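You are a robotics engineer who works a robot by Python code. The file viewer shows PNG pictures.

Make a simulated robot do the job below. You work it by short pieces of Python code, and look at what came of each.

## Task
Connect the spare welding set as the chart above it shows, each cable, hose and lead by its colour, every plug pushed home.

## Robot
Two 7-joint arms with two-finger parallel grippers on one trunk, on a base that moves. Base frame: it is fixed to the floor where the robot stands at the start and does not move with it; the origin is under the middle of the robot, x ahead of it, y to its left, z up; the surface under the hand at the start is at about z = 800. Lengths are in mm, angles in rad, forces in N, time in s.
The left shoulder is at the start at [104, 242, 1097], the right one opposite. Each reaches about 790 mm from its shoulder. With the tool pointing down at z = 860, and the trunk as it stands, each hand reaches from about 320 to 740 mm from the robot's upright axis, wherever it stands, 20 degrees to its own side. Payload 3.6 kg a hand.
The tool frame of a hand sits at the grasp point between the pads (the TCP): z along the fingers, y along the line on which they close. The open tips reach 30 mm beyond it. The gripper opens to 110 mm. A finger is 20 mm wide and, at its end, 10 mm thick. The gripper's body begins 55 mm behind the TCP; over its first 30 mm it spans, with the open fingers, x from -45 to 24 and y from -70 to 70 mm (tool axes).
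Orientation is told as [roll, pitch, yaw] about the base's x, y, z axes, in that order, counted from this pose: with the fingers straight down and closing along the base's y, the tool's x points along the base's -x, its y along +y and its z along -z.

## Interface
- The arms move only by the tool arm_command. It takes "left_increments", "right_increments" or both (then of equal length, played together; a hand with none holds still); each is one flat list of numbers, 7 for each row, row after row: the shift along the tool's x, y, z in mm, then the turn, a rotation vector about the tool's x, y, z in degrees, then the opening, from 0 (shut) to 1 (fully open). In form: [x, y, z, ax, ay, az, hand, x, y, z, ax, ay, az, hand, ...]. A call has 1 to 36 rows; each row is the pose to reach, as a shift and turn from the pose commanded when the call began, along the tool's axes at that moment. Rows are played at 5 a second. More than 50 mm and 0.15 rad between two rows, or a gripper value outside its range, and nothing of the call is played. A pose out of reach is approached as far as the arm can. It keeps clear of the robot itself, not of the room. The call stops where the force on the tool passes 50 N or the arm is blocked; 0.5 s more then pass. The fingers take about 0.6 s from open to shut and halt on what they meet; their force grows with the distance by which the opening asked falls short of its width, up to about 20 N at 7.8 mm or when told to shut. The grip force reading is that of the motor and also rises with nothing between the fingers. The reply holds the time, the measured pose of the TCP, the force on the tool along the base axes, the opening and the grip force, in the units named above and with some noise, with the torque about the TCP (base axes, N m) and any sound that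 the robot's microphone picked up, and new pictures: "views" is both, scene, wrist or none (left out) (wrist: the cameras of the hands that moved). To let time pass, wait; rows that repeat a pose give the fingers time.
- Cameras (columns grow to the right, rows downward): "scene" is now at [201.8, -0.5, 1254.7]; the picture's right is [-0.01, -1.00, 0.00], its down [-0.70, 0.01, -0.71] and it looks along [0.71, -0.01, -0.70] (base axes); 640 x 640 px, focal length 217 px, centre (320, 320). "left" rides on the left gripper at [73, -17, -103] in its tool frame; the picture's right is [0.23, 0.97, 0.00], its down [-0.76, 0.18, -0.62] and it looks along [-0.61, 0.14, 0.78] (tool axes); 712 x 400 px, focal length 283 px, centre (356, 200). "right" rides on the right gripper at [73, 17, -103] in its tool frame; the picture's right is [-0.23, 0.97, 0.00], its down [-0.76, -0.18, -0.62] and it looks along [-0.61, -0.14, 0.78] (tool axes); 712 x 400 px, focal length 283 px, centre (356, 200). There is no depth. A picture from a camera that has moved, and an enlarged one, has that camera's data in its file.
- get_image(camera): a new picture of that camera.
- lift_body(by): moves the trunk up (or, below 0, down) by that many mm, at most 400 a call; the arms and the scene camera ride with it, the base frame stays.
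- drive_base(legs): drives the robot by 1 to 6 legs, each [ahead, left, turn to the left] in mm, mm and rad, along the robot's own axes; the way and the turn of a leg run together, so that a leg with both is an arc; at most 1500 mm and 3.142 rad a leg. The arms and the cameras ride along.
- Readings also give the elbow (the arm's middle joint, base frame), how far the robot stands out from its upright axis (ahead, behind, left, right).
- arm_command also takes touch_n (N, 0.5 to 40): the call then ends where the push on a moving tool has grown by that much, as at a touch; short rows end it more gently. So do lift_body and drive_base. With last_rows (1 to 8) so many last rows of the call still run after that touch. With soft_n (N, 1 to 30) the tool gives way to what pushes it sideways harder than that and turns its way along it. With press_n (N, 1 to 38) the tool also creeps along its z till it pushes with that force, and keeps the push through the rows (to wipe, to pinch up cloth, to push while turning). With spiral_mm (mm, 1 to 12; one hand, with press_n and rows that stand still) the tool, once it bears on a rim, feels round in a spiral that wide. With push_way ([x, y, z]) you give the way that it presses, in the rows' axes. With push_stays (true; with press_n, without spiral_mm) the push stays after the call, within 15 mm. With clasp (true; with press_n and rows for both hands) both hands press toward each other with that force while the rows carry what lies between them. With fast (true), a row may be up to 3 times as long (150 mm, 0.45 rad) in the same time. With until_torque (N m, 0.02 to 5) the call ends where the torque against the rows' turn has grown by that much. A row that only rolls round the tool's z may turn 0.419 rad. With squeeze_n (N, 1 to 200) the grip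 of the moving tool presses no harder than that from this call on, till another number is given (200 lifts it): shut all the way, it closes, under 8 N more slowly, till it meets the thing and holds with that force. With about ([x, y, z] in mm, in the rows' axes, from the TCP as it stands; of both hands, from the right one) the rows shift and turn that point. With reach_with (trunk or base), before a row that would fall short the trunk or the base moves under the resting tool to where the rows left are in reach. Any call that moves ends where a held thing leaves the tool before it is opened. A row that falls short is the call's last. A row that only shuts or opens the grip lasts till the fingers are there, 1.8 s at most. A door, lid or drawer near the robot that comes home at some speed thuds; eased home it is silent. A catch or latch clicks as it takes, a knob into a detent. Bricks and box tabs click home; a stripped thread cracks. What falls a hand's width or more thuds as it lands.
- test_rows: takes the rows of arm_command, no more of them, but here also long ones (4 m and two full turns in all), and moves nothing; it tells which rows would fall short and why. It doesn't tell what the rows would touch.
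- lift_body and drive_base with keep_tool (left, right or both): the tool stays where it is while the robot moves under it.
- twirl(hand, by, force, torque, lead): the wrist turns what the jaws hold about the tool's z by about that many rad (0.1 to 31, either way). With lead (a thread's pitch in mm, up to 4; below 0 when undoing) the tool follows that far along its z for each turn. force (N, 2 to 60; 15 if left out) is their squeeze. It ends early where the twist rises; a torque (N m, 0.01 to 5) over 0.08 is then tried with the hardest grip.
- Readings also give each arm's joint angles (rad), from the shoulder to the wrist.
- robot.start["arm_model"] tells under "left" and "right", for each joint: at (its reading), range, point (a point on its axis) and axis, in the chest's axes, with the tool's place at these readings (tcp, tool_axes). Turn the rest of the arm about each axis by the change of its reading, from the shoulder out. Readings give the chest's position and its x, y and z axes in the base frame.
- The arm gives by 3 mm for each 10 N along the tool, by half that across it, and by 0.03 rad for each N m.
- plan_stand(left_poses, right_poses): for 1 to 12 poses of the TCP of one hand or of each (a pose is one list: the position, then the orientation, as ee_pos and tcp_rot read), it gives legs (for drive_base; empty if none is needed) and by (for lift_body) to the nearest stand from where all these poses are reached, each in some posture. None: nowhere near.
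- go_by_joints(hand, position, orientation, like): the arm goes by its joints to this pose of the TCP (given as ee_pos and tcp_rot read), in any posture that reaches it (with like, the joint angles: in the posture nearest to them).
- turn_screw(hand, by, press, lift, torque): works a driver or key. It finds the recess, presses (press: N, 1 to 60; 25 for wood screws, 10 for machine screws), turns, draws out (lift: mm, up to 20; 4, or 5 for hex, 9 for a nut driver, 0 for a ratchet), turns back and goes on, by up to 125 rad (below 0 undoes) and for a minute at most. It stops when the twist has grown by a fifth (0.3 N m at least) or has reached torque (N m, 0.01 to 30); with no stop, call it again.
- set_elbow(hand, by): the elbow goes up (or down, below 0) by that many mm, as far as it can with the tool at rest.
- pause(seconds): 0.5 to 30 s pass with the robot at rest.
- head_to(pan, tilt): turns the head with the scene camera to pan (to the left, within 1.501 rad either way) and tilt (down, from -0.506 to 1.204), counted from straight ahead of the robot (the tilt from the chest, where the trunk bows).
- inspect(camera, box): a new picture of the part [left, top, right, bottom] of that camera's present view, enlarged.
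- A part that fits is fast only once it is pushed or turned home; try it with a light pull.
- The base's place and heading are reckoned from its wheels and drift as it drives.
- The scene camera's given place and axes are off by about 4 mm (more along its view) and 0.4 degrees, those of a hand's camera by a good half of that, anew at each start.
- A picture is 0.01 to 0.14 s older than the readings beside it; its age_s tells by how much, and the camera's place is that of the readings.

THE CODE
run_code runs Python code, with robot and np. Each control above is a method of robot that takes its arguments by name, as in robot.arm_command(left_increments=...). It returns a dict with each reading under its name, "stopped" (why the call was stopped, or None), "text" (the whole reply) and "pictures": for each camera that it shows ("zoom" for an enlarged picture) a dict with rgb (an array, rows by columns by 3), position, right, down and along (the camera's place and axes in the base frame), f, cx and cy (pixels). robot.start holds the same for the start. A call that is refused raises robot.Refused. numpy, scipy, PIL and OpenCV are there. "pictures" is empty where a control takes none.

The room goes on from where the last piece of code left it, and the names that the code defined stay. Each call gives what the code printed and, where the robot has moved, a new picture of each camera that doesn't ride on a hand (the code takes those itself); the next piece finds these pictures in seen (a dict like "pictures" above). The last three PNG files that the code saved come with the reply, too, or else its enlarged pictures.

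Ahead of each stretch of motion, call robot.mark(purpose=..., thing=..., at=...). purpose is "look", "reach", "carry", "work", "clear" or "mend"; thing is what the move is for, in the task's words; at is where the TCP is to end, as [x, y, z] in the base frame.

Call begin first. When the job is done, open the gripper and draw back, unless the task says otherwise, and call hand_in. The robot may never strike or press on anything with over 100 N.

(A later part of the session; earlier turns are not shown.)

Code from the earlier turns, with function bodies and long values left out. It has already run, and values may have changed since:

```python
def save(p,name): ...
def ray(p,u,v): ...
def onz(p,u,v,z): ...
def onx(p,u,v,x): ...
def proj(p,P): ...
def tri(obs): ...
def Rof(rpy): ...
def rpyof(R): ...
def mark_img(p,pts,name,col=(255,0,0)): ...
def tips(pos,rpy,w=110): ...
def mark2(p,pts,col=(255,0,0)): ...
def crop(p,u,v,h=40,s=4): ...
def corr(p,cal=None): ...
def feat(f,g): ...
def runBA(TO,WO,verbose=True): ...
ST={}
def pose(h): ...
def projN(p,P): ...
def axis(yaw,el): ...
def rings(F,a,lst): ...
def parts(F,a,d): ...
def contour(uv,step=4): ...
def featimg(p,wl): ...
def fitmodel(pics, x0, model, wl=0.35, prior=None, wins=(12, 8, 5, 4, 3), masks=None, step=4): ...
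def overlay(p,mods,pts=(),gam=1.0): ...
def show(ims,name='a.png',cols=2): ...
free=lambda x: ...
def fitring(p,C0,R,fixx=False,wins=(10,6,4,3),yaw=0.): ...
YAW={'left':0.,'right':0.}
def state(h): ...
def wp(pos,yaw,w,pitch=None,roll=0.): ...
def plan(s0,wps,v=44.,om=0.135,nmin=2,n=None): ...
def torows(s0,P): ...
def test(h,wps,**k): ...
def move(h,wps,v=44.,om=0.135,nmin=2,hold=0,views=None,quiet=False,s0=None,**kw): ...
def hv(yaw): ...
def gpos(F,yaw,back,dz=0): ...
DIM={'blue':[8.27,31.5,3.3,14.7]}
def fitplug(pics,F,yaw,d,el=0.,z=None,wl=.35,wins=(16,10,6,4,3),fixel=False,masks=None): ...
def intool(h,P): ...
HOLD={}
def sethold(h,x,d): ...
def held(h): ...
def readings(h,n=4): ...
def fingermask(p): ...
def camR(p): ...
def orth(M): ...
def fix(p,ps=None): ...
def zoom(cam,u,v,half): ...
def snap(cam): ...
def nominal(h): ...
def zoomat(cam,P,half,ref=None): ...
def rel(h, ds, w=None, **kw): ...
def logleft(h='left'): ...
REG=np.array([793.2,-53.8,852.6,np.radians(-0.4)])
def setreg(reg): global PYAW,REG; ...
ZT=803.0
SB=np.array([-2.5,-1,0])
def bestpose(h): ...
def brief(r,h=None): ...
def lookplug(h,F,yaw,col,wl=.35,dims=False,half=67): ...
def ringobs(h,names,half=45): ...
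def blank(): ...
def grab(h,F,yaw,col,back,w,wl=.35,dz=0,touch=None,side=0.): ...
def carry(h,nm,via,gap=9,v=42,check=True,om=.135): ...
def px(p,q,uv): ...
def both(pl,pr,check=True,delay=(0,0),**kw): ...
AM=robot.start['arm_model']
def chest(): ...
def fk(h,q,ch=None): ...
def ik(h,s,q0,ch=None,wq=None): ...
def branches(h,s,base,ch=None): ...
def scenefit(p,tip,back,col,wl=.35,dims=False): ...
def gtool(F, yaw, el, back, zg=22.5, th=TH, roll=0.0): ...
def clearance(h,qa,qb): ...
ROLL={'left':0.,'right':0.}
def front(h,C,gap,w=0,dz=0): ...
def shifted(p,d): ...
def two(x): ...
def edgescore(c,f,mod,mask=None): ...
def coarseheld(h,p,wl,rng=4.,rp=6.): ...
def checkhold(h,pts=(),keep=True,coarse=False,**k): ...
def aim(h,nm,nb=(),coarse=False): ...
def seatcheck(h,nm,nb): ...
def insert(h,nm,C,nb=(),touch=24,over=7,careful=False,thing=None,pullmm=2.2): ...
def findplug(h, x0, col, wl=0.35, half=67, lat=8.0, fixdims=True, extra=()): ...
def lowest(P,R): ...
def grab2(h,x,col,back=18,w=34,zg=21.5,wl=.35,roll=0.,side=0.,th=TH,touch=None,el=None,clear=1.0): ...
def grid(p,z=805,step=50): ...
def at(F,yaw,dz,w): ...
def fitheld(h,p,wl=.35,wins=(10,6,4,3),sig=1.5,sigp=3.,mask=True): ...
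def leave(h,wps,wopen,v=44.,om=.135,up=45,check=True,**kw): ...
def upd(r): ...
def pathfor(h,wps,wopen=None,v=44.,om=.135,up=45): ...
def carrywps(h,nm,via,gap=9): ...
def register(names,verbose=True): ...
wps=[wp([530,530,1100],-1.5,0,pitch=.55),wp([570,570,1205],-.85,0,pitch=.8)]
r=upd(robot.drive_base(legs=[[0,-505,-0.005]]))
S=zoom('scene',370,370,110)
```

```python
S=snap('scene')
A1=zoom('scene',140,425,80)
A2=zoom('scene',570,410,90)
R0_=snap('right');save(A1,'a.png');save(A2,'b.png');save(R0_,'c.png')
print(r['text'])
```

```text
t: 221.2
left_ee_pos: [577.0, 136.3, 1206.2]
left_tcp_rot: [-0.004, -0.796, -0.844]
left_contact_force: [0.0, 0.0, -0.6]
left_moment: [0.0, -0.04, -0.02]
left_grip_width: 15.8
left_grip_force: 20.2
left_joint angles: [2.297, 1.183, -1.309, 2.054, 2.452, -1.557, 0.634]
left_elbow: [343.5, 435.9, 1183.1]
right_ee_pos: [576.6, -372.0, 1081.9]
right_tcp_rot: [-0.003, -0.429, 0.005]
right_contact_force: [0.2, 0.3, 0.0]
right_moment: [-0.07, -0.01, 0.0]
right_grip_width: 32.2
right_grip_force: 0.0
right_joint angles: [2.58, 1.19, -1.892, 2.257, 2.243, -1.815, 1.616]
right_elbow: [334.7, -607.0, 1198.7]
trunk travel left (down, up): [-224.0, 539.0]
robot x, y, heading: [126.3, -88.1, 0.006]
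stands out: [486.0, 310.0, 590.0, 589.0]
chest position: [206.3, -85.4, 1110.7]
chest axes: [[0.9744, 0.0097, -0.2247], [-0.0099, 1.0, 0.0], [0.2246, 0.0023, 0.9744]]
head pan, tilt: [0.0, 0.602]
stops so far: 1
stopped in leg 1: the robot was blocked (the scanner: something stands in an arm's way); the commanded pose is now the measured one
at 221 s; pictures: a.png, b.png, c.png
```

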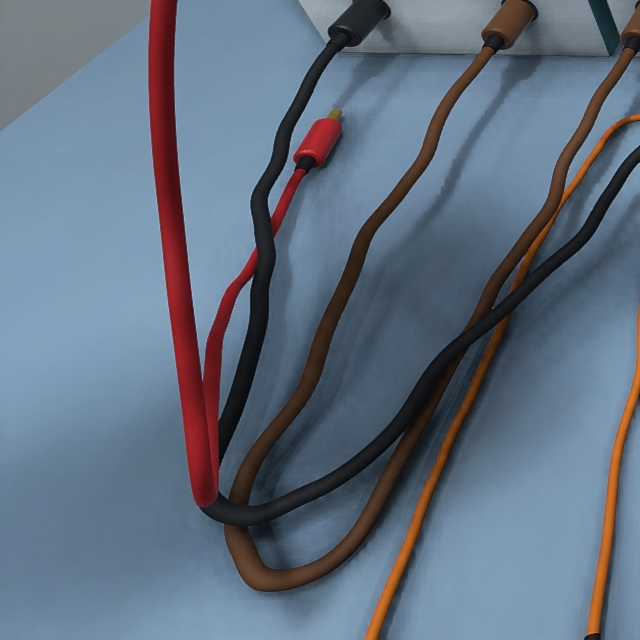

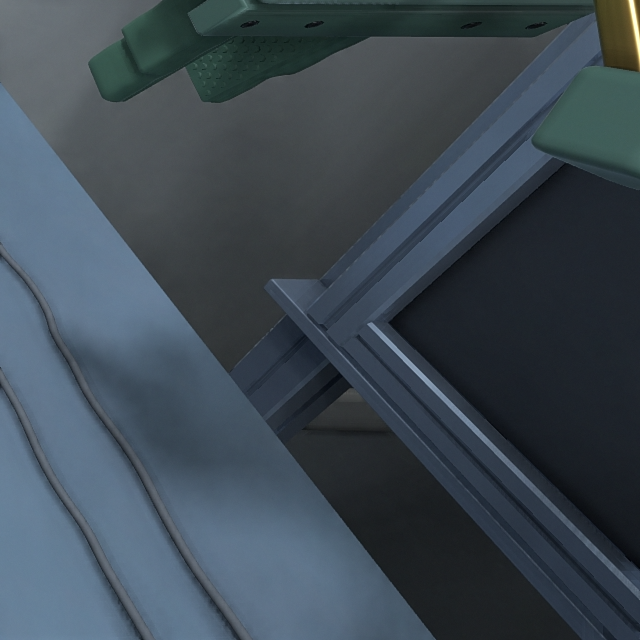

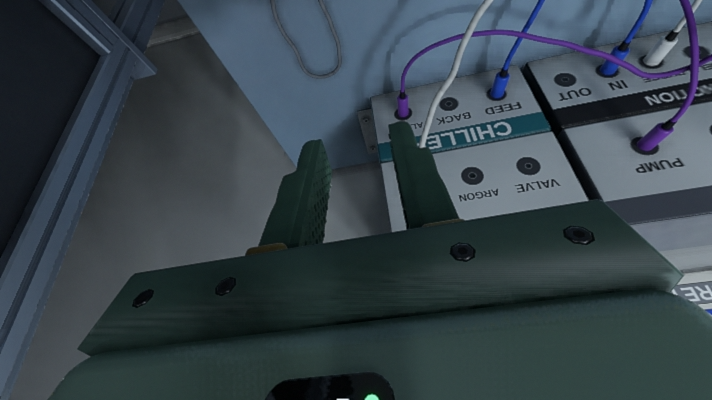

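```python
print('tray corner',tri([(corr(A2),265,287),(corr(R0_),156,72)]))
print('board corner',tri([(corr(A2),392,322),(corr(R0_),101,55)]))
setreg(REG+[0.5,-5.7,0,0])
robot.mark(purpose='mend',thing='red hose, threaded under the black cable',at=[577,530,1206])
r=upd(robot.drive_base(legs=[[-3,395,0]]));brief(r,'left');print(r['robot x, y, heading'])
```

```text
tray corner (array([ 704.7, -681. ,  750.5]), [array([1.5, 1.3]), array([0.8, 0.6])])
board corner (array([ 626.5, -660.3,  824.4]), [array([2.5, 1.3]), array([1.3, 0.6])])
left t 224.1 pos [565.8, 548.0, 1205.6] rot [-0.004, -0.798, -0.839] F [0.0, -0.2, -0.4]  w 15.8 gf 20.1 q [2.3, 1.18, -1.31, 2.05, 2.45, -1.56, 0.64] elb [332.5, 842.5, 1181.5]
[116.0, 323.8, 0.015]
at 224 s; pictures: scene
```

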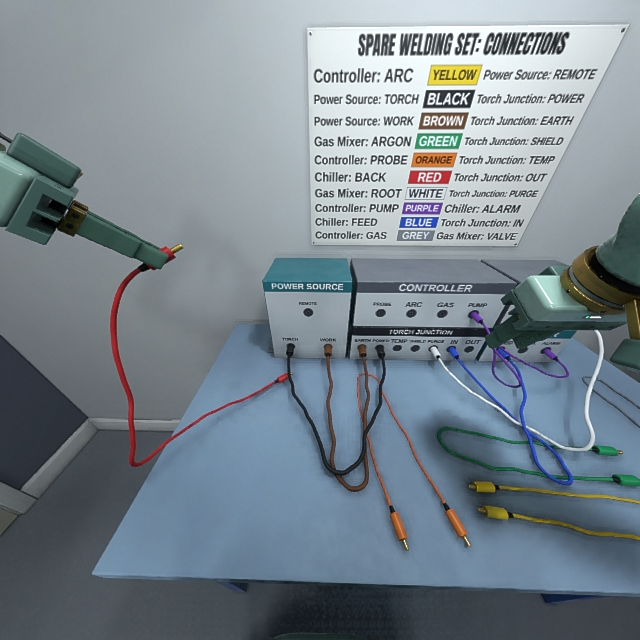

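```python
wps=[wp([510,700,1235],-.75,0,pitch=.85)]
if 'every row' in test('left',wps,v=26)['text']: r=move('left',wps,v=26)
A,B=register(['ARC','GAS','PROBE','TEMP','SHIELD','REMOTE'])
S=zoom('scene',320,430,170);show([grid(S)])
```

```text
8 every row is in reach
left t 227.3 pos [510.6, 701.9, 1235.3] rot [-0.001, -0.847, -0.756] F [-0.8, -0.5, 0.0]  w 15.8 gf 20.3 q [2.35, 1.52, -1.19, 1.9, 2.77, -1.92, 0.51] elb [241.4, 876.5, 1137.5]
   rows 8 err [0.6 1.9 0.3]
ARC [ 0.5  7.2 -0.3] 0.04 72
GAS [ 1.   7.3 -0.4] 0.03 72
PROBE [-0.3  7.4 -0.1] 0.04 72
TEMP [-0.1  7.5  0.5] 0.04 72
SHIELD [-1.7  8.7  2.1] 0.04 72
REMOTE [-3.2  7.8  0.2] 0.05 72
at 227 s; pictures: scene, a.png
```

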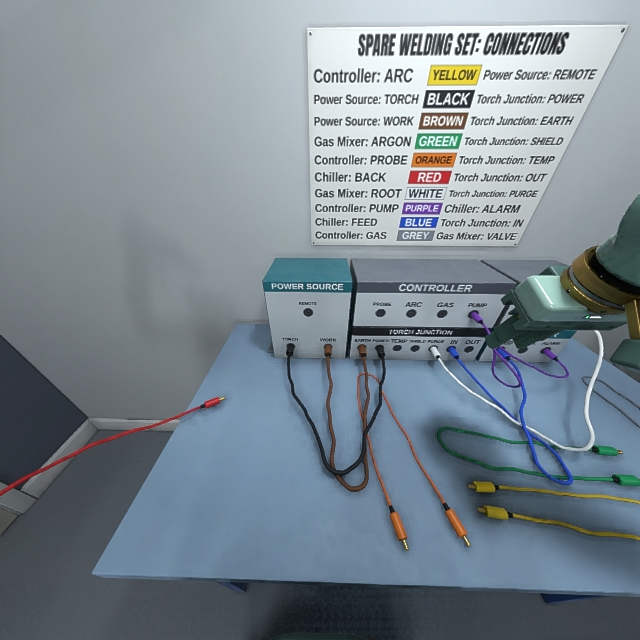

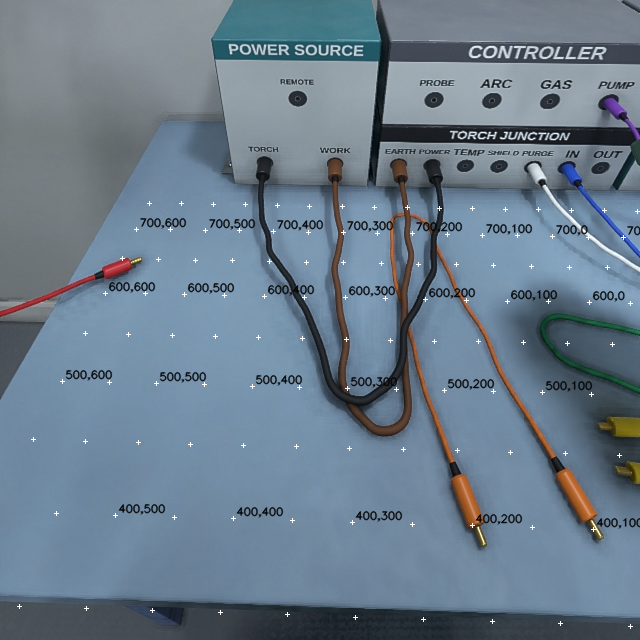

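```python
setreg(REG+[1.5,7.4,0,0.006])
A1=zoom('scene',428,522,53)
show([A1['rgb']],'b.png')
c=corr(shifted(A1,SB))
def px3(p,P): return proj(corr(shifted(p,SB)),P)
Sg=S
t1=px(A1,S,(599,537));b1=px(A1,S,(561,470));t2=px(A1,S,(483,545));b2=px(A1,S,(459,475))
Fo,yo,d1,m1=scenefit(A1,t1,b1,'orange',dims=[7.4,31.5,2.6,13])
Fo2,yo2,d2,m2=scenefit(A1,t2,b2,'orange',dims=[7.4,31.5,2.6,13])
DIM['orange']=list(DIM['purple'])
yo=yo%(2*np.pi)
robot.mark(purpose='reach',thing='orange lead plug',at=gpos(Fo,yo,18).tolist())
pl=pathfor('left',[wp([465,585,1220],-.85,0,pitch=.82)],v=14)
pr=pathfor('right',[wp([520,100,990],1.7,32),wp(gpos(Fo,yo,18,48),yo,32)],om=.145)
r=both(pl,pr)
if r: x,U2=findplug('right',np.r_[Fo,yo,0],'orange',lat=6)
```

```text
dims [7.32, 31.23, 2.69, 12.16]
orange F [405.3 102.6 810.3] yaw -163.6 e 0.03 137
dims [7.34, 30.51, 2.71, 12.71]
orange F [399.9 198.1 810.3] yaw -166.2 e 0.03 129
NOT MOVED right hand would fall short: row 23 (row 23: joint 4 at its end (1 is at the shoulder); short by 11.0 mm and 4.643 rad; another posture of the arm reaches the last pose; with reach_with the robot looks for a place from which the rows are in reach)
at 227 s; pictures: scene, b.png
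```

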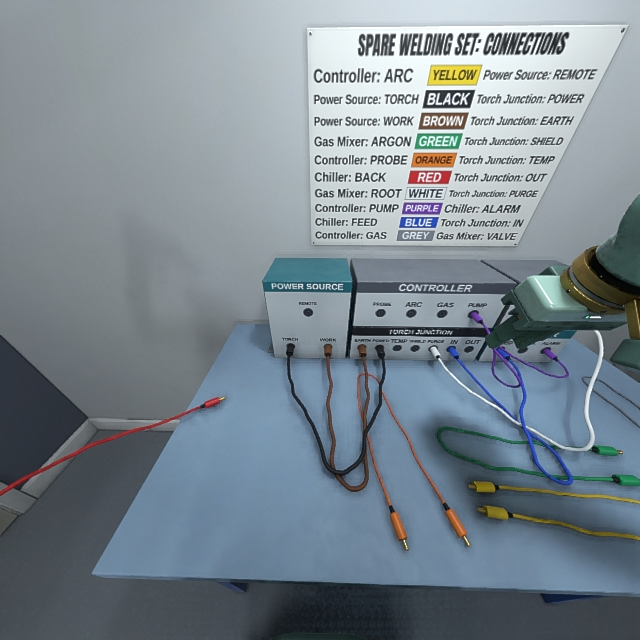

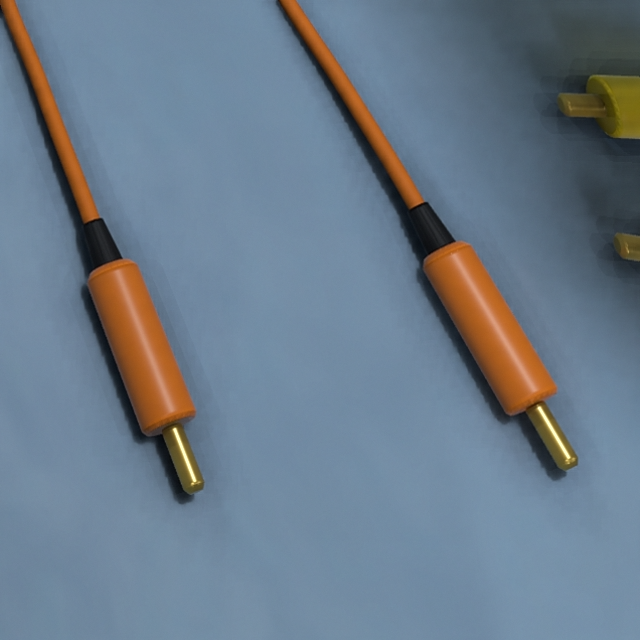

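```python
p=snap('scene')
show([p['rgb']],'s.png',1)
print(pose('left'),pose('right'))
```

```text
(array([ 510.6,  701.9, 1235.3]), array([[-0.5,  0.7,  0.5],
       [ 0.5,  0.7, -0.5],
       [-0.7, -0. , -0.7]])) (array([ 569.9,   40.6, 1082.4]), array([[-0.9, -0. ,  0.4],
       [-0. ,  1. , -0. ],
       [-0.4, -0. , -0.9]]))
at 227 s; pictures: s.png
```

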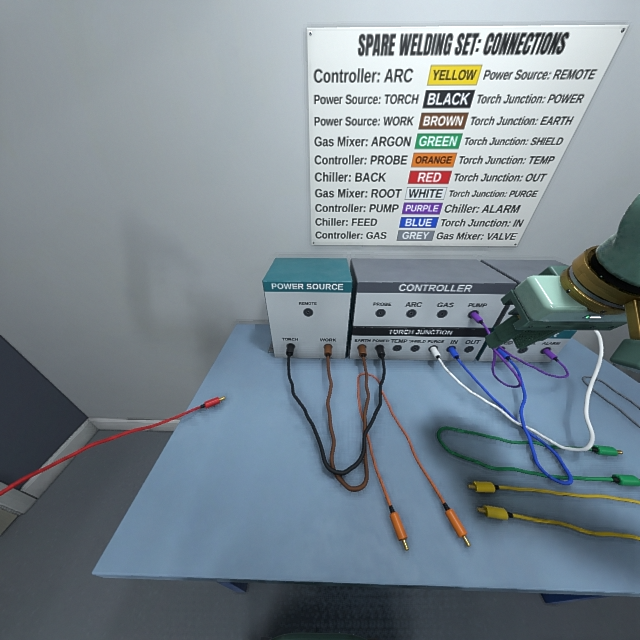

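```python
a=zoom('scene',400,450,110);b=zoom('scene',535,460,105)
save(a['rgb'],'a.png') if False else None
show([a['rgb']],'a.png',1);show([b['rgb']],'b.png',1)
```

```text
at 227 s; pictures: a.png, b.png
```

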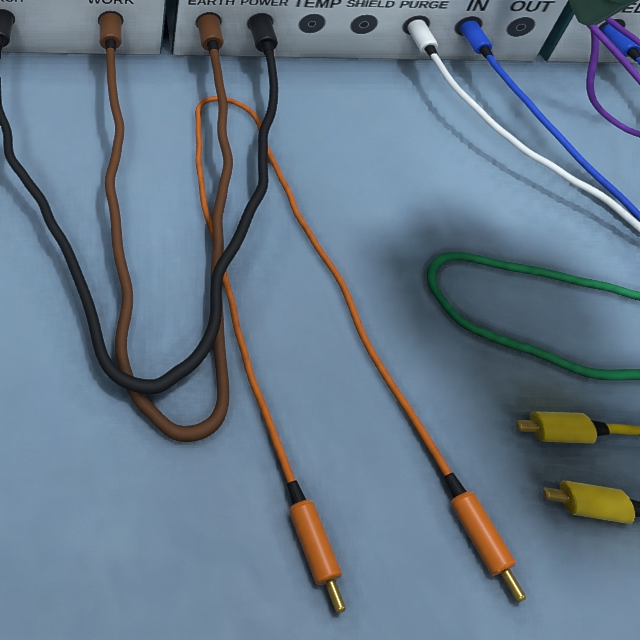

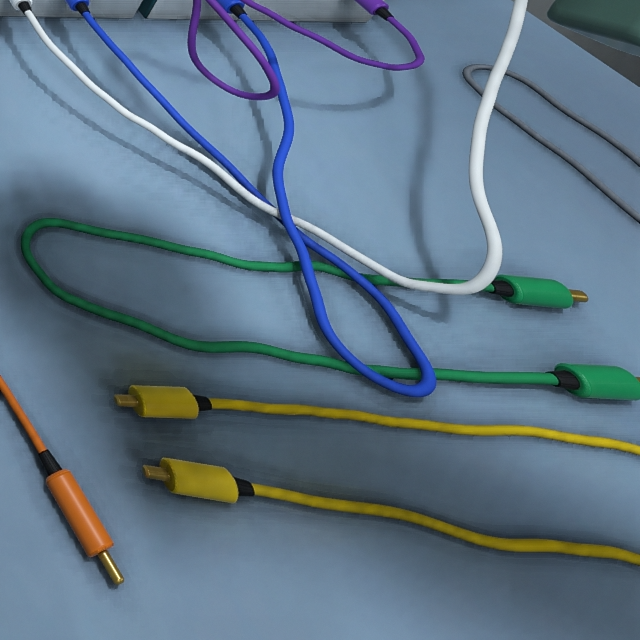

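```python
a=zoom('scene',488,500,30);b=zoom('scene',308,310,20);c=zoom('scene',411,312,20);d=zoom('scene',380,312,20)
e=snap('right')
show([a['rgb'],b['rgb'],c['rgb'],d['rgb']],'a.png',2);show([e['rgb']],'b.png',1)
```

```text
at 227 s; pictures: a.png, b.png
```

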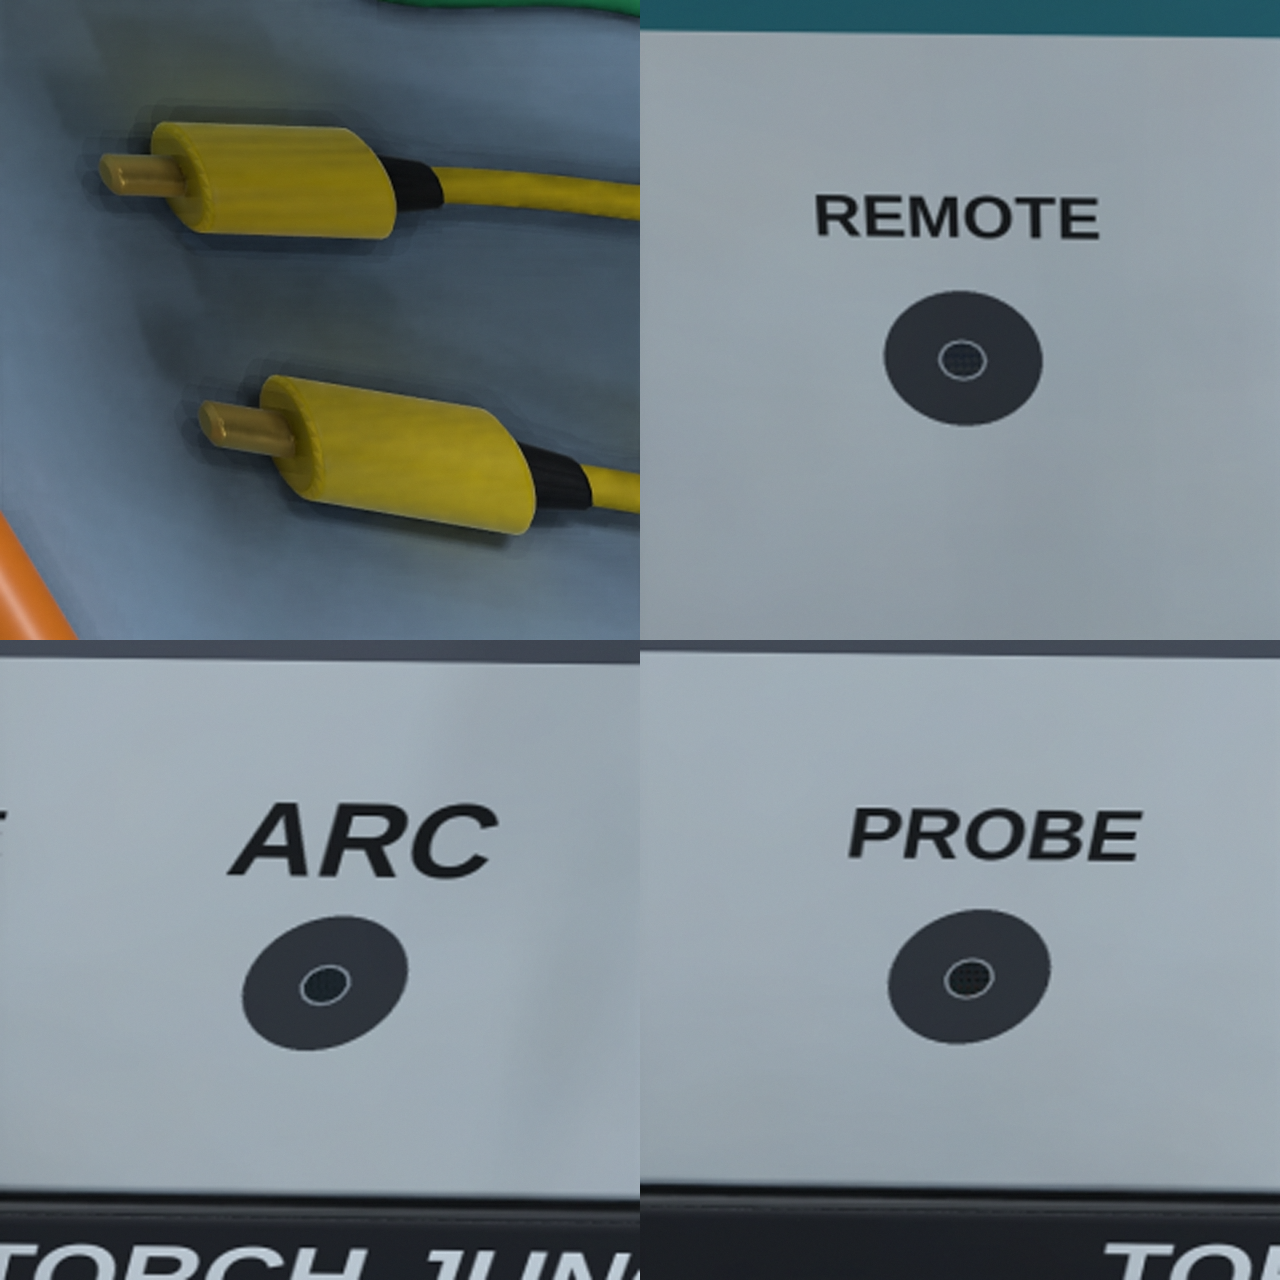

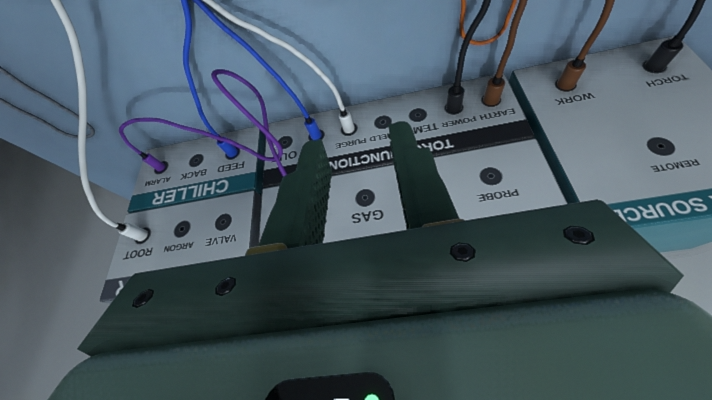

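```python
np.set_printoptions(precision=2,suppress=True)
print(AM['right']['range'])
print('chest',chest()[0], fk('right',ST['right_joint angles'])[2])
qn=np.array(ST['right_joint angles'])
for dz in (48,0):
    s=wp(gpos(Fo,yo,18,dz),yo,32)
    print(s,branches('right',s,qn))
    for b in branches('right',s,qn):
        print(np.linalg.norm(fk('right',b)[2][5]-fk('right',b)[2][1]),clearance('right',qn,np.array(b)))
for q4 in (2.2,2.3,2.4,2.5):
    q=qn.copy();q[3]=q4;P=fk('right',q)[2];print(q4,np.linalg.norm(P[5]-P[1]))
a=zoom('scene',488,500,30)
for tip,back in (((103,172),(378,183)),((203,420),(520,478))):
    print(scenefit(a,tip,back,'yellow',dims=[10.9,31.2,3.8,16])[:3])
```

```text
[[-1.15192, 2.96706], [-0.40143, 2.56563], [-2.56563, 2.56563], [0.03491, 2.51327], [-2.86234, 2.86234], [-2.86234, 2.86234], [-3.00197, 3.00197]]
chest [ 197.5  324.5 1110.6] [array([ 218.92,  151.  , 1106.38]), array([ 219.93,   83.01, 1106.38]), array([ 245.9 ,   -3.55, 1130.92]), array([ 331.  , -194.8 , 1199.79]), array([ 396.53, -128.94, 1226.07]), array([ 489.63,   41.12, 1253.88]), array([ 512.52,   41.12, 1203.83])]
[431.96 110.45 880.     0.    -0.44   3.43  32.  ] [[2.12, 0.82, -2.15, 2.3, -1.72, 1.65, 0.54], [2.12, 0.82, -2.15, 2.3, 2.41, -1.65, -1.61]]
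299.18192346033726 (105, 852, 398)
299.10250650515894 (177, 852, 398)
[431.96 110.45 832.     0.    -0.44   3.43  32.  ] [[2.0, 0.79, -2.2, 2.26, -1.81, 1.55, 0.59], [2.0, 0.79, -2.2, 2.26, 2.25, -1.55, -1.64]]
309.55947041156855 (91, 804, 396)
309.46545582124196 (170, 805, 395)
2.2 324.79612468114556
2.3 299.0867262430442
2.4 272.6495410808395
2.5 245.55702998852854
dims [9.76, 31.51, 2.71, 13.61]
yellow F [469.87  48.11 812.76] yaw 89.7 e 0.31 69
(array([469.87,  48.11, 812.76]), np.float64(1.5655393305598282), [9.76, 31.51, 2.71, 13.61])
dims [6.15, 30.53, 2.73, 10.76]
yellow F [436.86  51.02 809.15] yaw 82.2 e 0.47 111
(array([436.86,  51.02, 809.15]), np.float64(1.4350279168497526), [6.15, 30.53, 2.73, 10.76])
at 227 s; pictures: 665_zoom.png
```

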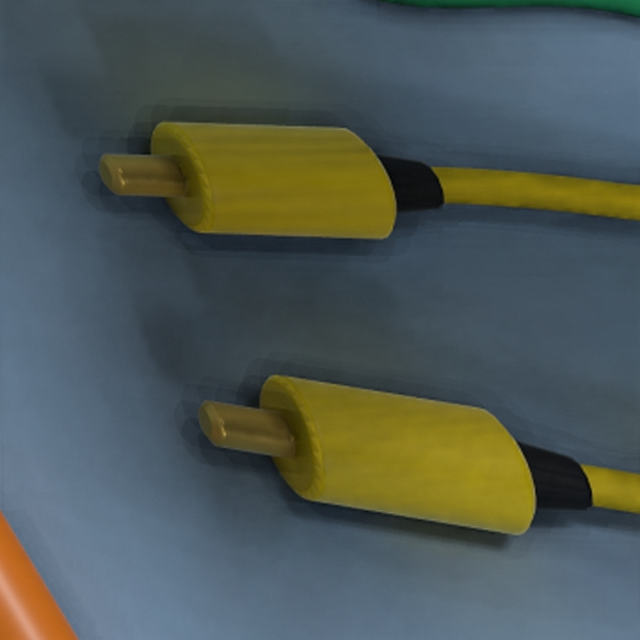

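```python
yo=yo-2*np.pi if yo>0 else yo
s=wp(gpos(Fo,yo,18,48),yo,32)
qA=[2.12,0.82,-2.15,2.3,-1.72,1.65,0.54]
# check the socket end in the same posture first
HOLD['right']=dict(HOLD['right']);ROLL['right']=0.
q=np.array(qA)
for w in [wp([470,70,900],-2.45,0),wp([560,40,940],-1.5,0),wp([660,70,920],-.45,0),wp([745,108,873],0,0)]:
    q,e=ik('right',w,q);print(q,round(e,2))
robot.mark(purpose='reach',thing='orange plug',at=s[:3].tolist())
r=upd(robot.go_by_joints(hand='right',position=s[:3].tolist(),orientation=s[3:6].tolist(),like=qA));YAW['right']=yo;brief(r,'right');print(r['right_joint angles'])
x,p=findplug('right',np.r_[Fo,yo,0],'orange')
```

```text
[ 2.18  0.85 -2.14  2.23 -1.9   1.9  -0.03] 0.0
[ 2.27  0.84 -2.11  2.15 -2.26  2.03 -1.08] 0.0
[ 2.21  0.83 -2.13  2.02 -2.32  1.5  -1.87] 0.0
[ 2.05  0.66 -2.14  1.65 -2.11  1.08 -2.3 ] 0.0
right t 232.4 pos [431.6, 111.1, 879.8] rot [0.002, -0.435, -2.857] F [-0.3, 0.0, -0.4]  w 32.2 gf 0.1 q [2.1, 0.83, -2.13, 2.31, -1.74, 1.67, 0.55] elb [447.1, -128.4, 1163.0]
[2.105, 0.831, -2.129, 2.309, -1.737, 1.667, 0.545]
plug [406.2  103.32 809.37] [-163.84   -1.04] 0.12 107
at 232 s; pictures: scene, a.png
```

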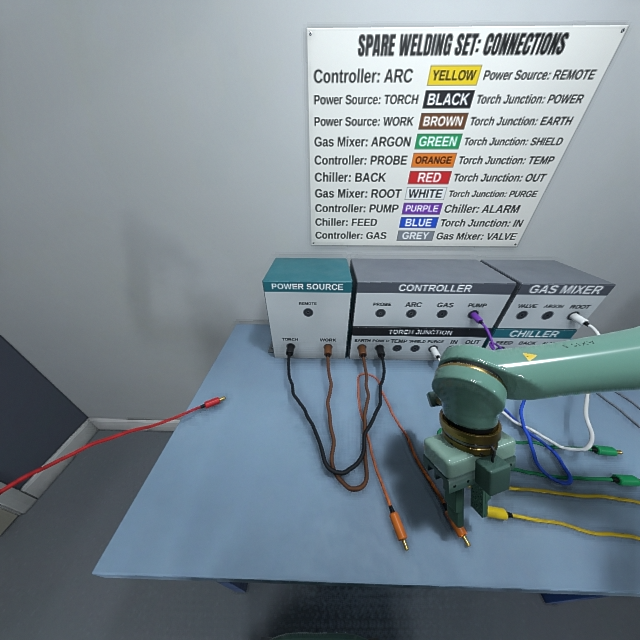

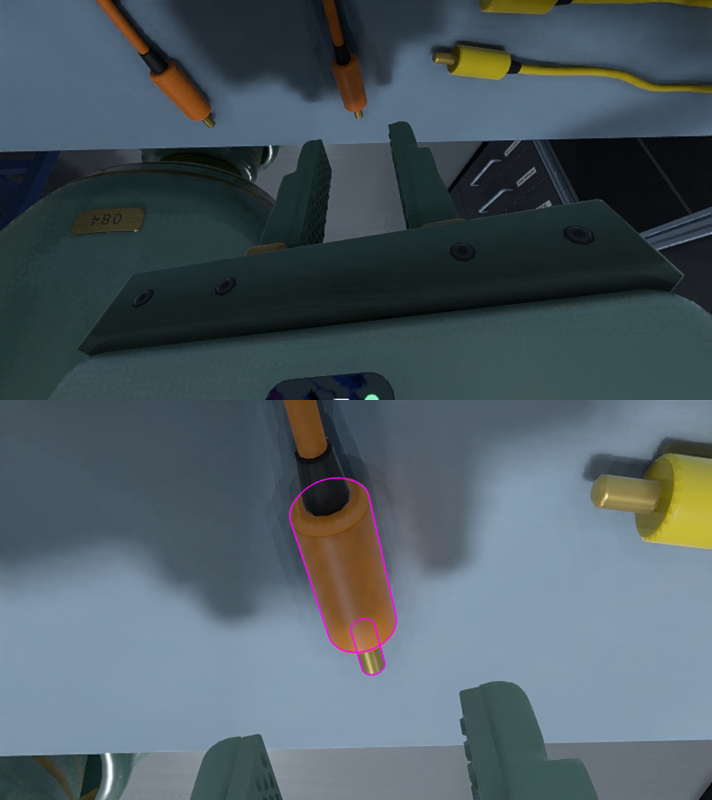

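```python
py=zoom('right',475,60,60);ys=py
x[4]=0
robot.mark(purpose='reach',thing='orange plug',at=gpos(x[:3],x[3],18).tolist())
grab2('right',x,'orange',w=30)
show([ys['rgb']],'b.png',1)
```

```text
TCP [432.21 110.86 832.88] lifted 4.0
right t 234.0 pos [432.8, 111.9, 832.8] rot [0.0, -0.438, -2.863] F [0.8, -0.7, -0.5]  w 13.6 gf 19.9 q [1.98, 0.8, -2.17, 2.25, -1.82, 1.58, 0.59] elb [456.9, -122.6, 1135.0]
expected [-14.61  -0.35  32.75]
coarse [-15.61  -0.35  32.75] 25.0
held F [-15.64  32.21] pitch 25.1 e 0.49 95
at 234 s; pictures: scene, a.png, b.png
```

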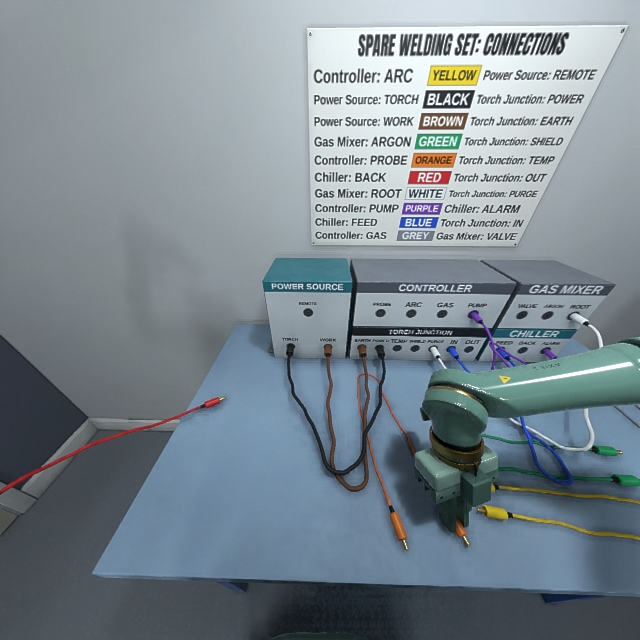

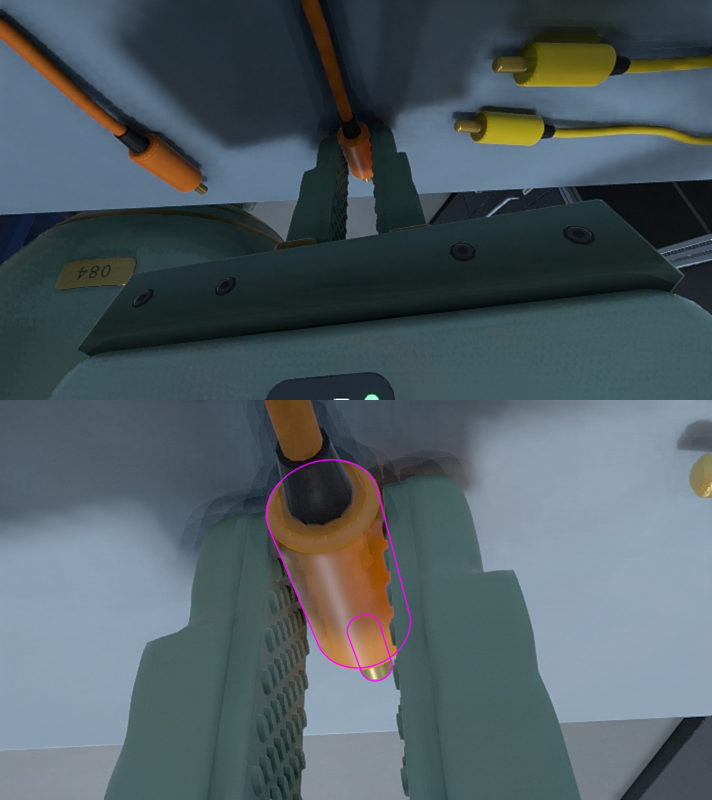

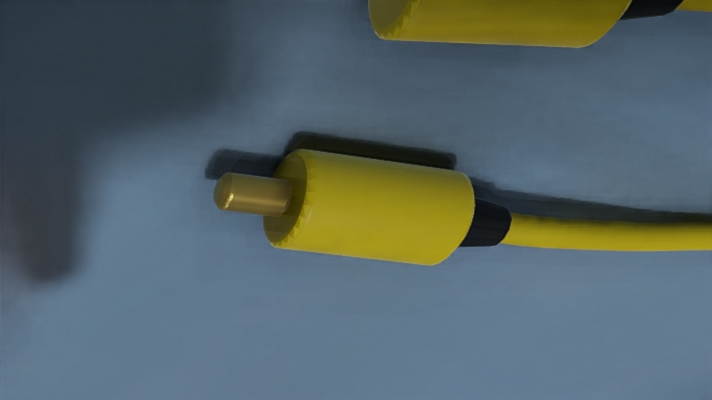

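```python
y2=zoom('right',505,128,60)
c=corr(ys);T=onz(c,217,190,812.7);B=onz(c,457,222,812.7);a=T-B;print(T,B,np.linalg.norm(a));a/=np.linalg.norm(a)
xx,e,n=fitmodel([ys,y2],[*(T-a*14),np.arctan2(a[1],a[0]),0,9.5,31.5,3.3,14.5],free,wl=.25,prior=lambda x:[(x[2]-ZT-x[5])*5,x[4]*1000,(x[6]-31.5)/2],wins=(12,8,6,4,3,3))
print(xx,np.degrees(xx[3]),e,n)
m=(xx[:3],axis(*xx[3:5]),list(xx[5:]))
show([overlay(ys,[m]),overlay(y2,[m])],'a.png',1)
```

```text
[441.46  64.38 812.7 ] [435.82  19.46 812.7 ] 45.264259542448144
[443.78  54.87 816.41   1.49  -0.04   7.96  33.29   1.89  11.56] 85.12072392783972 0.6832479752069289 233
at 234 s; pictures: a.png
```

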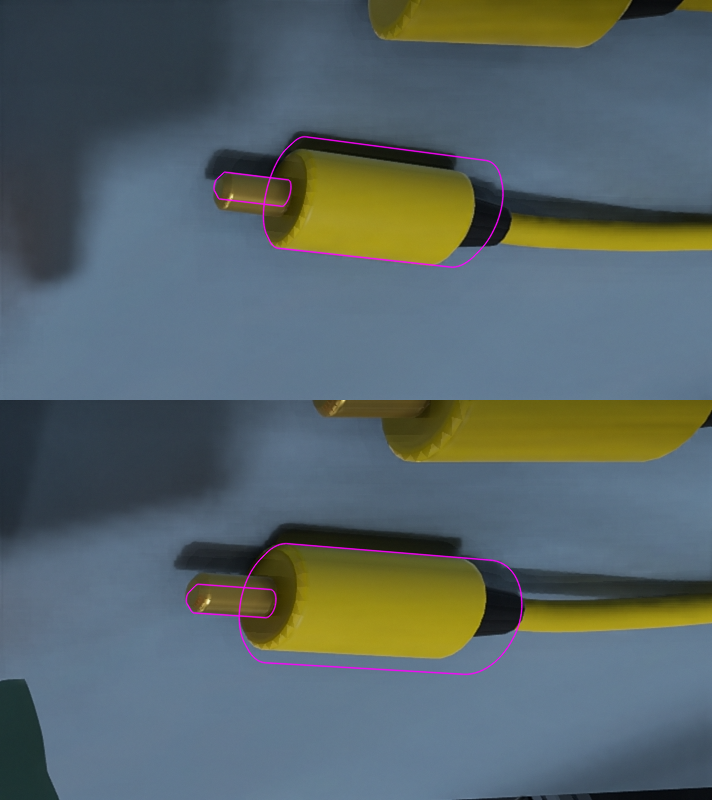

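```python
ims=[]
for p_,tip,back in ((ys,(217,190),(457,220)),(y2,(188,193),(465,208))):
    c=corr(p_)
    for r0 in (8.5,):
        T=onz(c,*tip,ZT+r0);B=onz(c,*back,ZT+r0);a=T-B;print(T,B,np.linalg.norm(a));a/=np.linalg.norm(a)
        xx,e,n=fitmodel([p_],[*(T-a*14.5),np.arctan2(a[1],a[0]),0,r0,31.5,3.3,14.5],free,wl=.15,prior=lambda x:[(x[2]-ZT-x[5])*30,x[4]*1000],wins=(12,8,6,4,3,3))
        print(xx,np.degrees(xx[3]),e,n);ims.append(overlay(p_,[(xx[:3],axis(*xx[3:5]),list(xx[5:]))]))
show(ims,'a.png',1)
```

```text
[440.6   63.82 811.5 ] [435.3   18.73 811.5 ] 45.39550828799844
[438.32  51.36 810.38   1.45   0.     7.38  34.61   2.69  11.76] 83.0798563939724 0.044676298029301634 141
[440.62  63.72 811.5 ] [435.78  17.84 811.5 ] 46.13601287344426
[438.13  50.72 810.43   1.45  -0.     7.43  38.51   2.72  11.79] 83.26911306379435 0.08160873138377411 160
at 234 s; pictures: a.png
```

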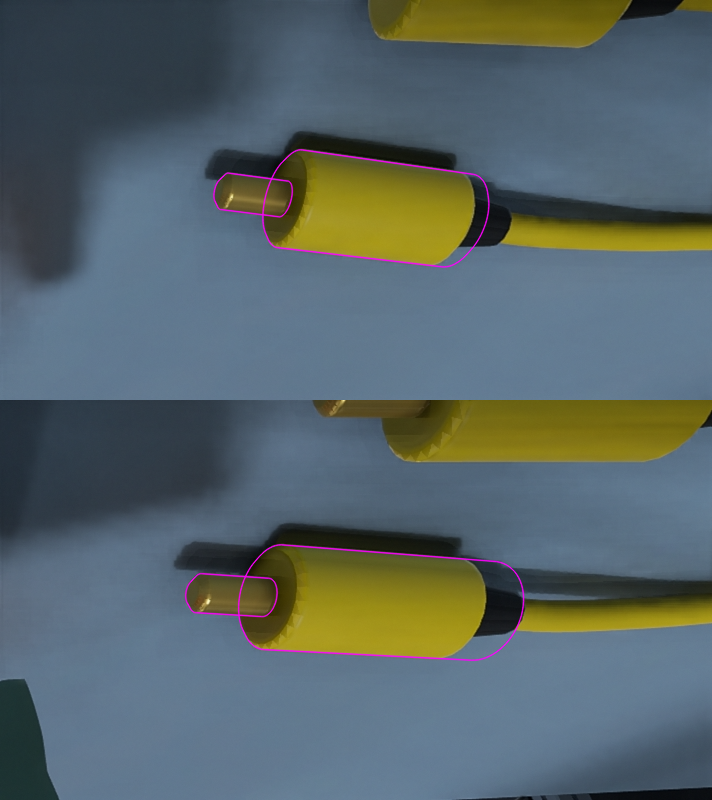

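```python
DIM['yellow']=list(DIM['purple']);DIM['grey']=list(DIM['purple']);DIM['green']=list(DIM['blue'])
ROLL['right']=0.
via=[wp([445,100,875],-2.75,0),wp([500,55,925],-2.1,0),wp([585,40,945],-1.2,0),wp([665,80,915],-.35,0)]
pr=pathfor('right',carrywps('right','TEMP',via),v=42)
pl=pathfor('left',[wp([465,585,1220],-.85,0,pitch=.82)],v=9,om=.02)
print(len(pl[1]),len(pr[1]))
robot.mark(purpose='carry',thing='orange plug to TEMP',at=pr[1][-1,:3].tolist())
r=both(pl,pr)
if r: C,ok=aim('right','TEMP',['SHIELD','ARC','PROBE'])
```

```text
16 24
left t 239.3 pos [465.5, 586.2, 1216.0] rot [0.005, -0.827, -0.85] F [0.2, 0.6, -0.4]  w 15.8 gf 20.3 q [2.41, 1.44, -1.19, 2.24, 2.72, -1.7, 0.72] elb [256.2, 871.8, 1155.4]
right t 239.3 pos [746.8, 110.2, 874.6] rot [0.006, -0.44, 0.0] F [0.6, -0.2, -0.3]  w 13.8 gf 19.9 q [2.07, 0.65, -2.16, 1.65, -2.09, 1.06, -2.29] elb [481.0, -81.7, 1161.9]
rows 24
held F [-15.63  32.17] pitch 24.4 e 0.68 85
SHIELD [795.79  55.55 851.89] d [-0.31 -0.67 -0.71] 0.08 47
TEMP ring [795.66 108.3  852.02] 0.04 23 | from neighbours [795.84 107.62 851.89] | map [796.15 108.29 852.6 ] | tip [788.27 109.86 852.44]
  use [795.75 107.96 851.95] tip->hole [ 7.48 -1.9  -0.48] OK
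at 239 s; pictures: scene, a.png
```

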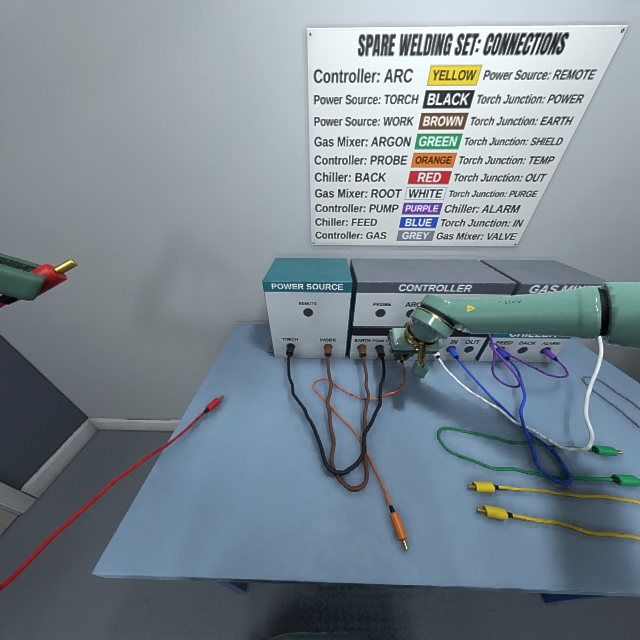

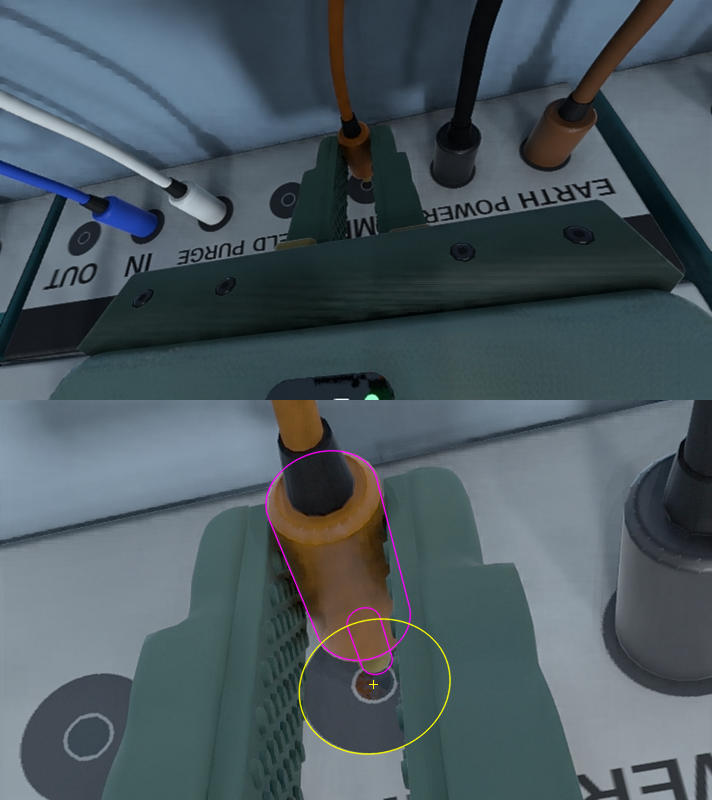

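```python
r=insert('right','TEMP',C,['SHIELD'],touch=20,over=6)
```

```text
right t 241.4 pos [766.6, 108.1, 874.8] rot [-0.005, -0.416, 0.004] F [-10.3, 0.8, 1.5]  w 14.0 gf 20.3 q [2.04, 0.6, -2.14, 1.52, -2.0, 1.07, -2.4] elb [490.3, -67.6, 1157.2]
  STOP: None ['heard: snap']
  gap to panel 1.2
right t 242.3 pos [766.2, 108.0, 874.4] rot [-0.005, -0.427, 0.005] F [5.3, -0.3, -1.9] [4.25, 0.08, -2.48] M [0.0, -0.03, 0.03] w 14.0 | None []
held F [-16.05  32.2 ] pitch 23.9 e 0.55 80
SHIELD [794.06  56.28 851.87] d [-2.04  0.05 -0.73] 0.16 72
  face - socket [0.38 0.4  0.19]
at 242 s; pictures: scene, a.png
```

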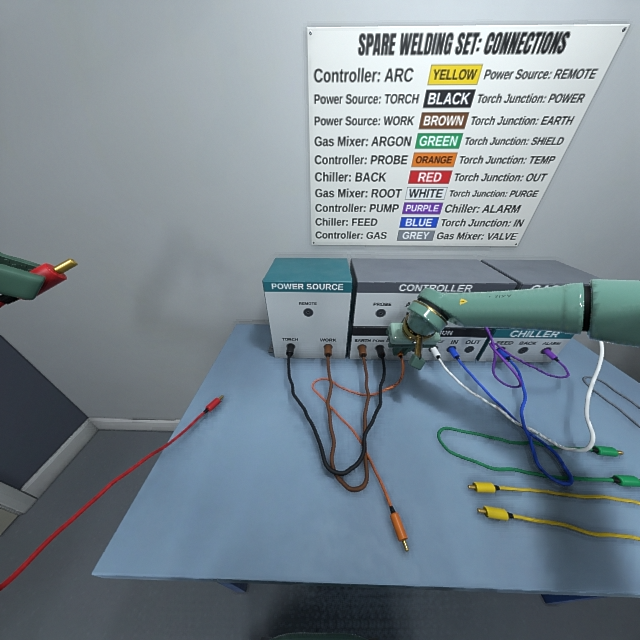

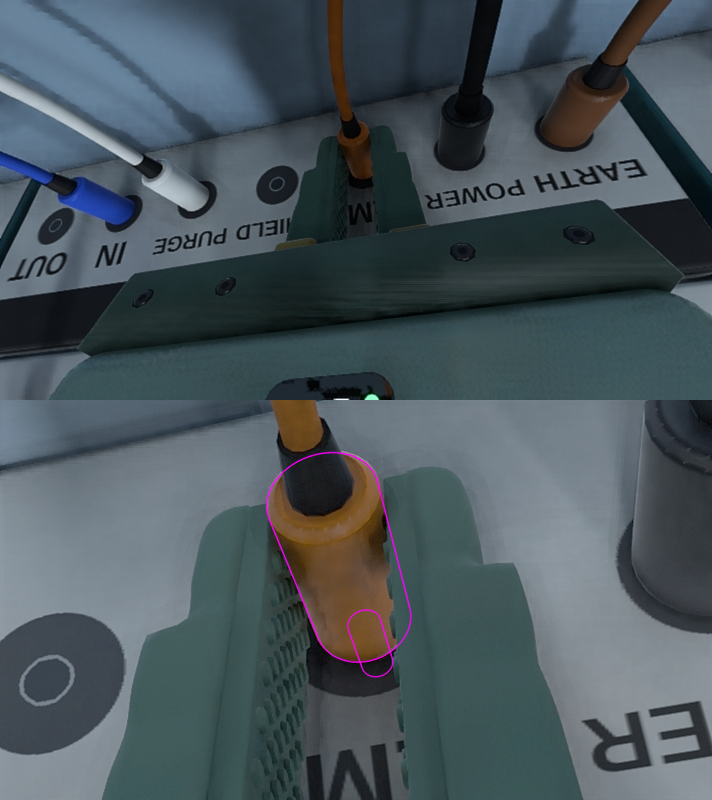

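```python
g=zoom('scene',605,468,35);g2=zoom('scene',560,460,80)
show([g['rgb'],g2['rgb']],'a.png',2)
```

```text
at 242 s; pictures: a.png
```

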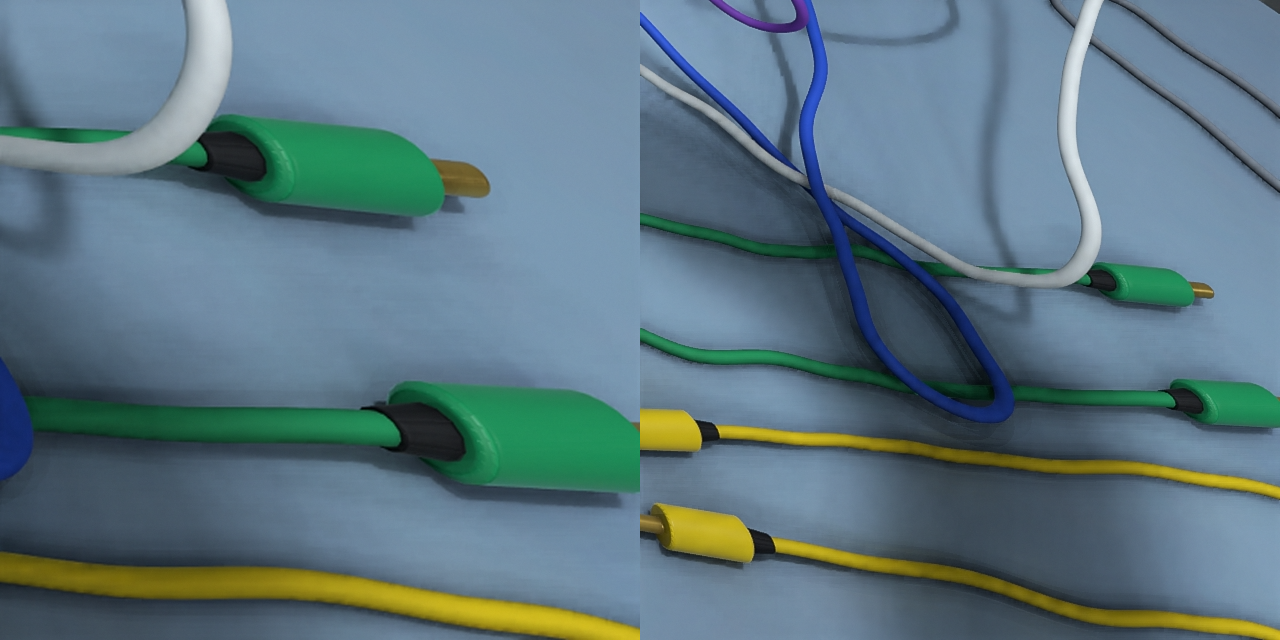

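```python
Fg2,yg2,d,m2=scenefit(g,(488,180),(243,158),'green',wl=.2)
Fg,yg,d,m1=scenefit(g,(700,447),(443,432),'green',wl=.2)
show([overlay(g,[m1,m2])],'a.png',1)
c=corr(g2)
for nm,uv,z in (('blue tip',(355,415),812),('blue tip hi',(355,415),822),('green near at blue',(340,392),807),('yellow far strand',(560,478),806),('yellow far strand',(330,458),806),('white V',(420,285),815),('white V',(420,285),835)):
    print(nm,onz(c,*uv,z)+SB)
```

```text
green F [ 536.48 -267.35  811.49] yaw -94.7 e 0.48 145
green F [ 485.55 -252.61  811.49] yaw -91.6 e 0.53 117
blue tip [ 478.65 -124.82  812.  ]
blue tip hi [ 475.12 -115.22  822.  ]
green near at blue [ 489.52 -130.97  807.  ]
yellow far strand [ 458.95 -199.25  806.  ]
yellow far strand [ 464.07 -104.49  806.  ]
white V [ 534.65 -205.95  815.  ]
white V [ 525.14 -183.13  835.  ]
at 242 s; pictures: a.png
```

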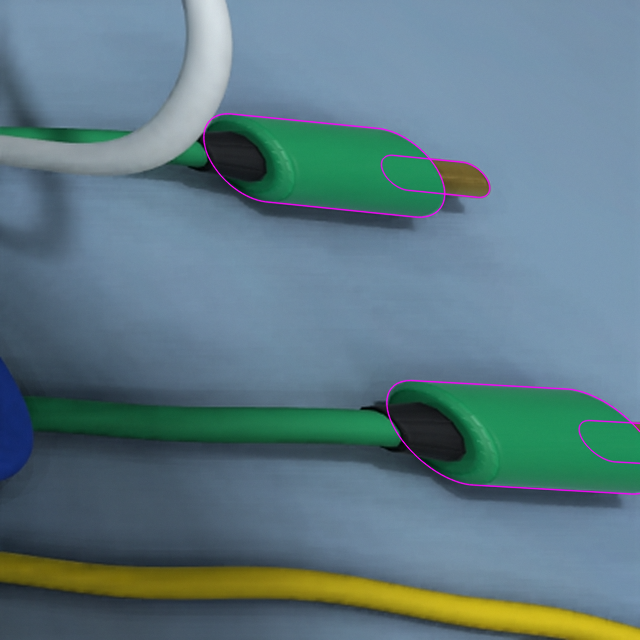

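```python
s=wp(gpos(Fg,yg,18,48),yg,28)
robot.mark(purpose='reach',thing='green plug',at=s[:3].tolist())
r=leave('right',[wp([640,30,975],-.4,28),wp([510,-160,950],-1.3,28),s],27)
if r: x,p=findplug('right',np.r_[Fg,yg,0],'green',wl=.2)
```

```text
right t 247.3 pos [486.1, -225.0, 876.0] rot [-0.001, -0.436, -1.595] F [0.2, -0.5, 0.2]  w 27.8 gf 0.0 q [2.2, 1.7, -2.14, 2.07, -2.76, 2.01, -1.8] elb [212.2, -230.6, 1087.1]
   rows 16 err [-0.25 -0.18 -4.  ]
plug [ 485.78 -251.44  810.24] [-91.77  -0.28] 0.03 116
at 247 s; pictures: scene, a.png
```

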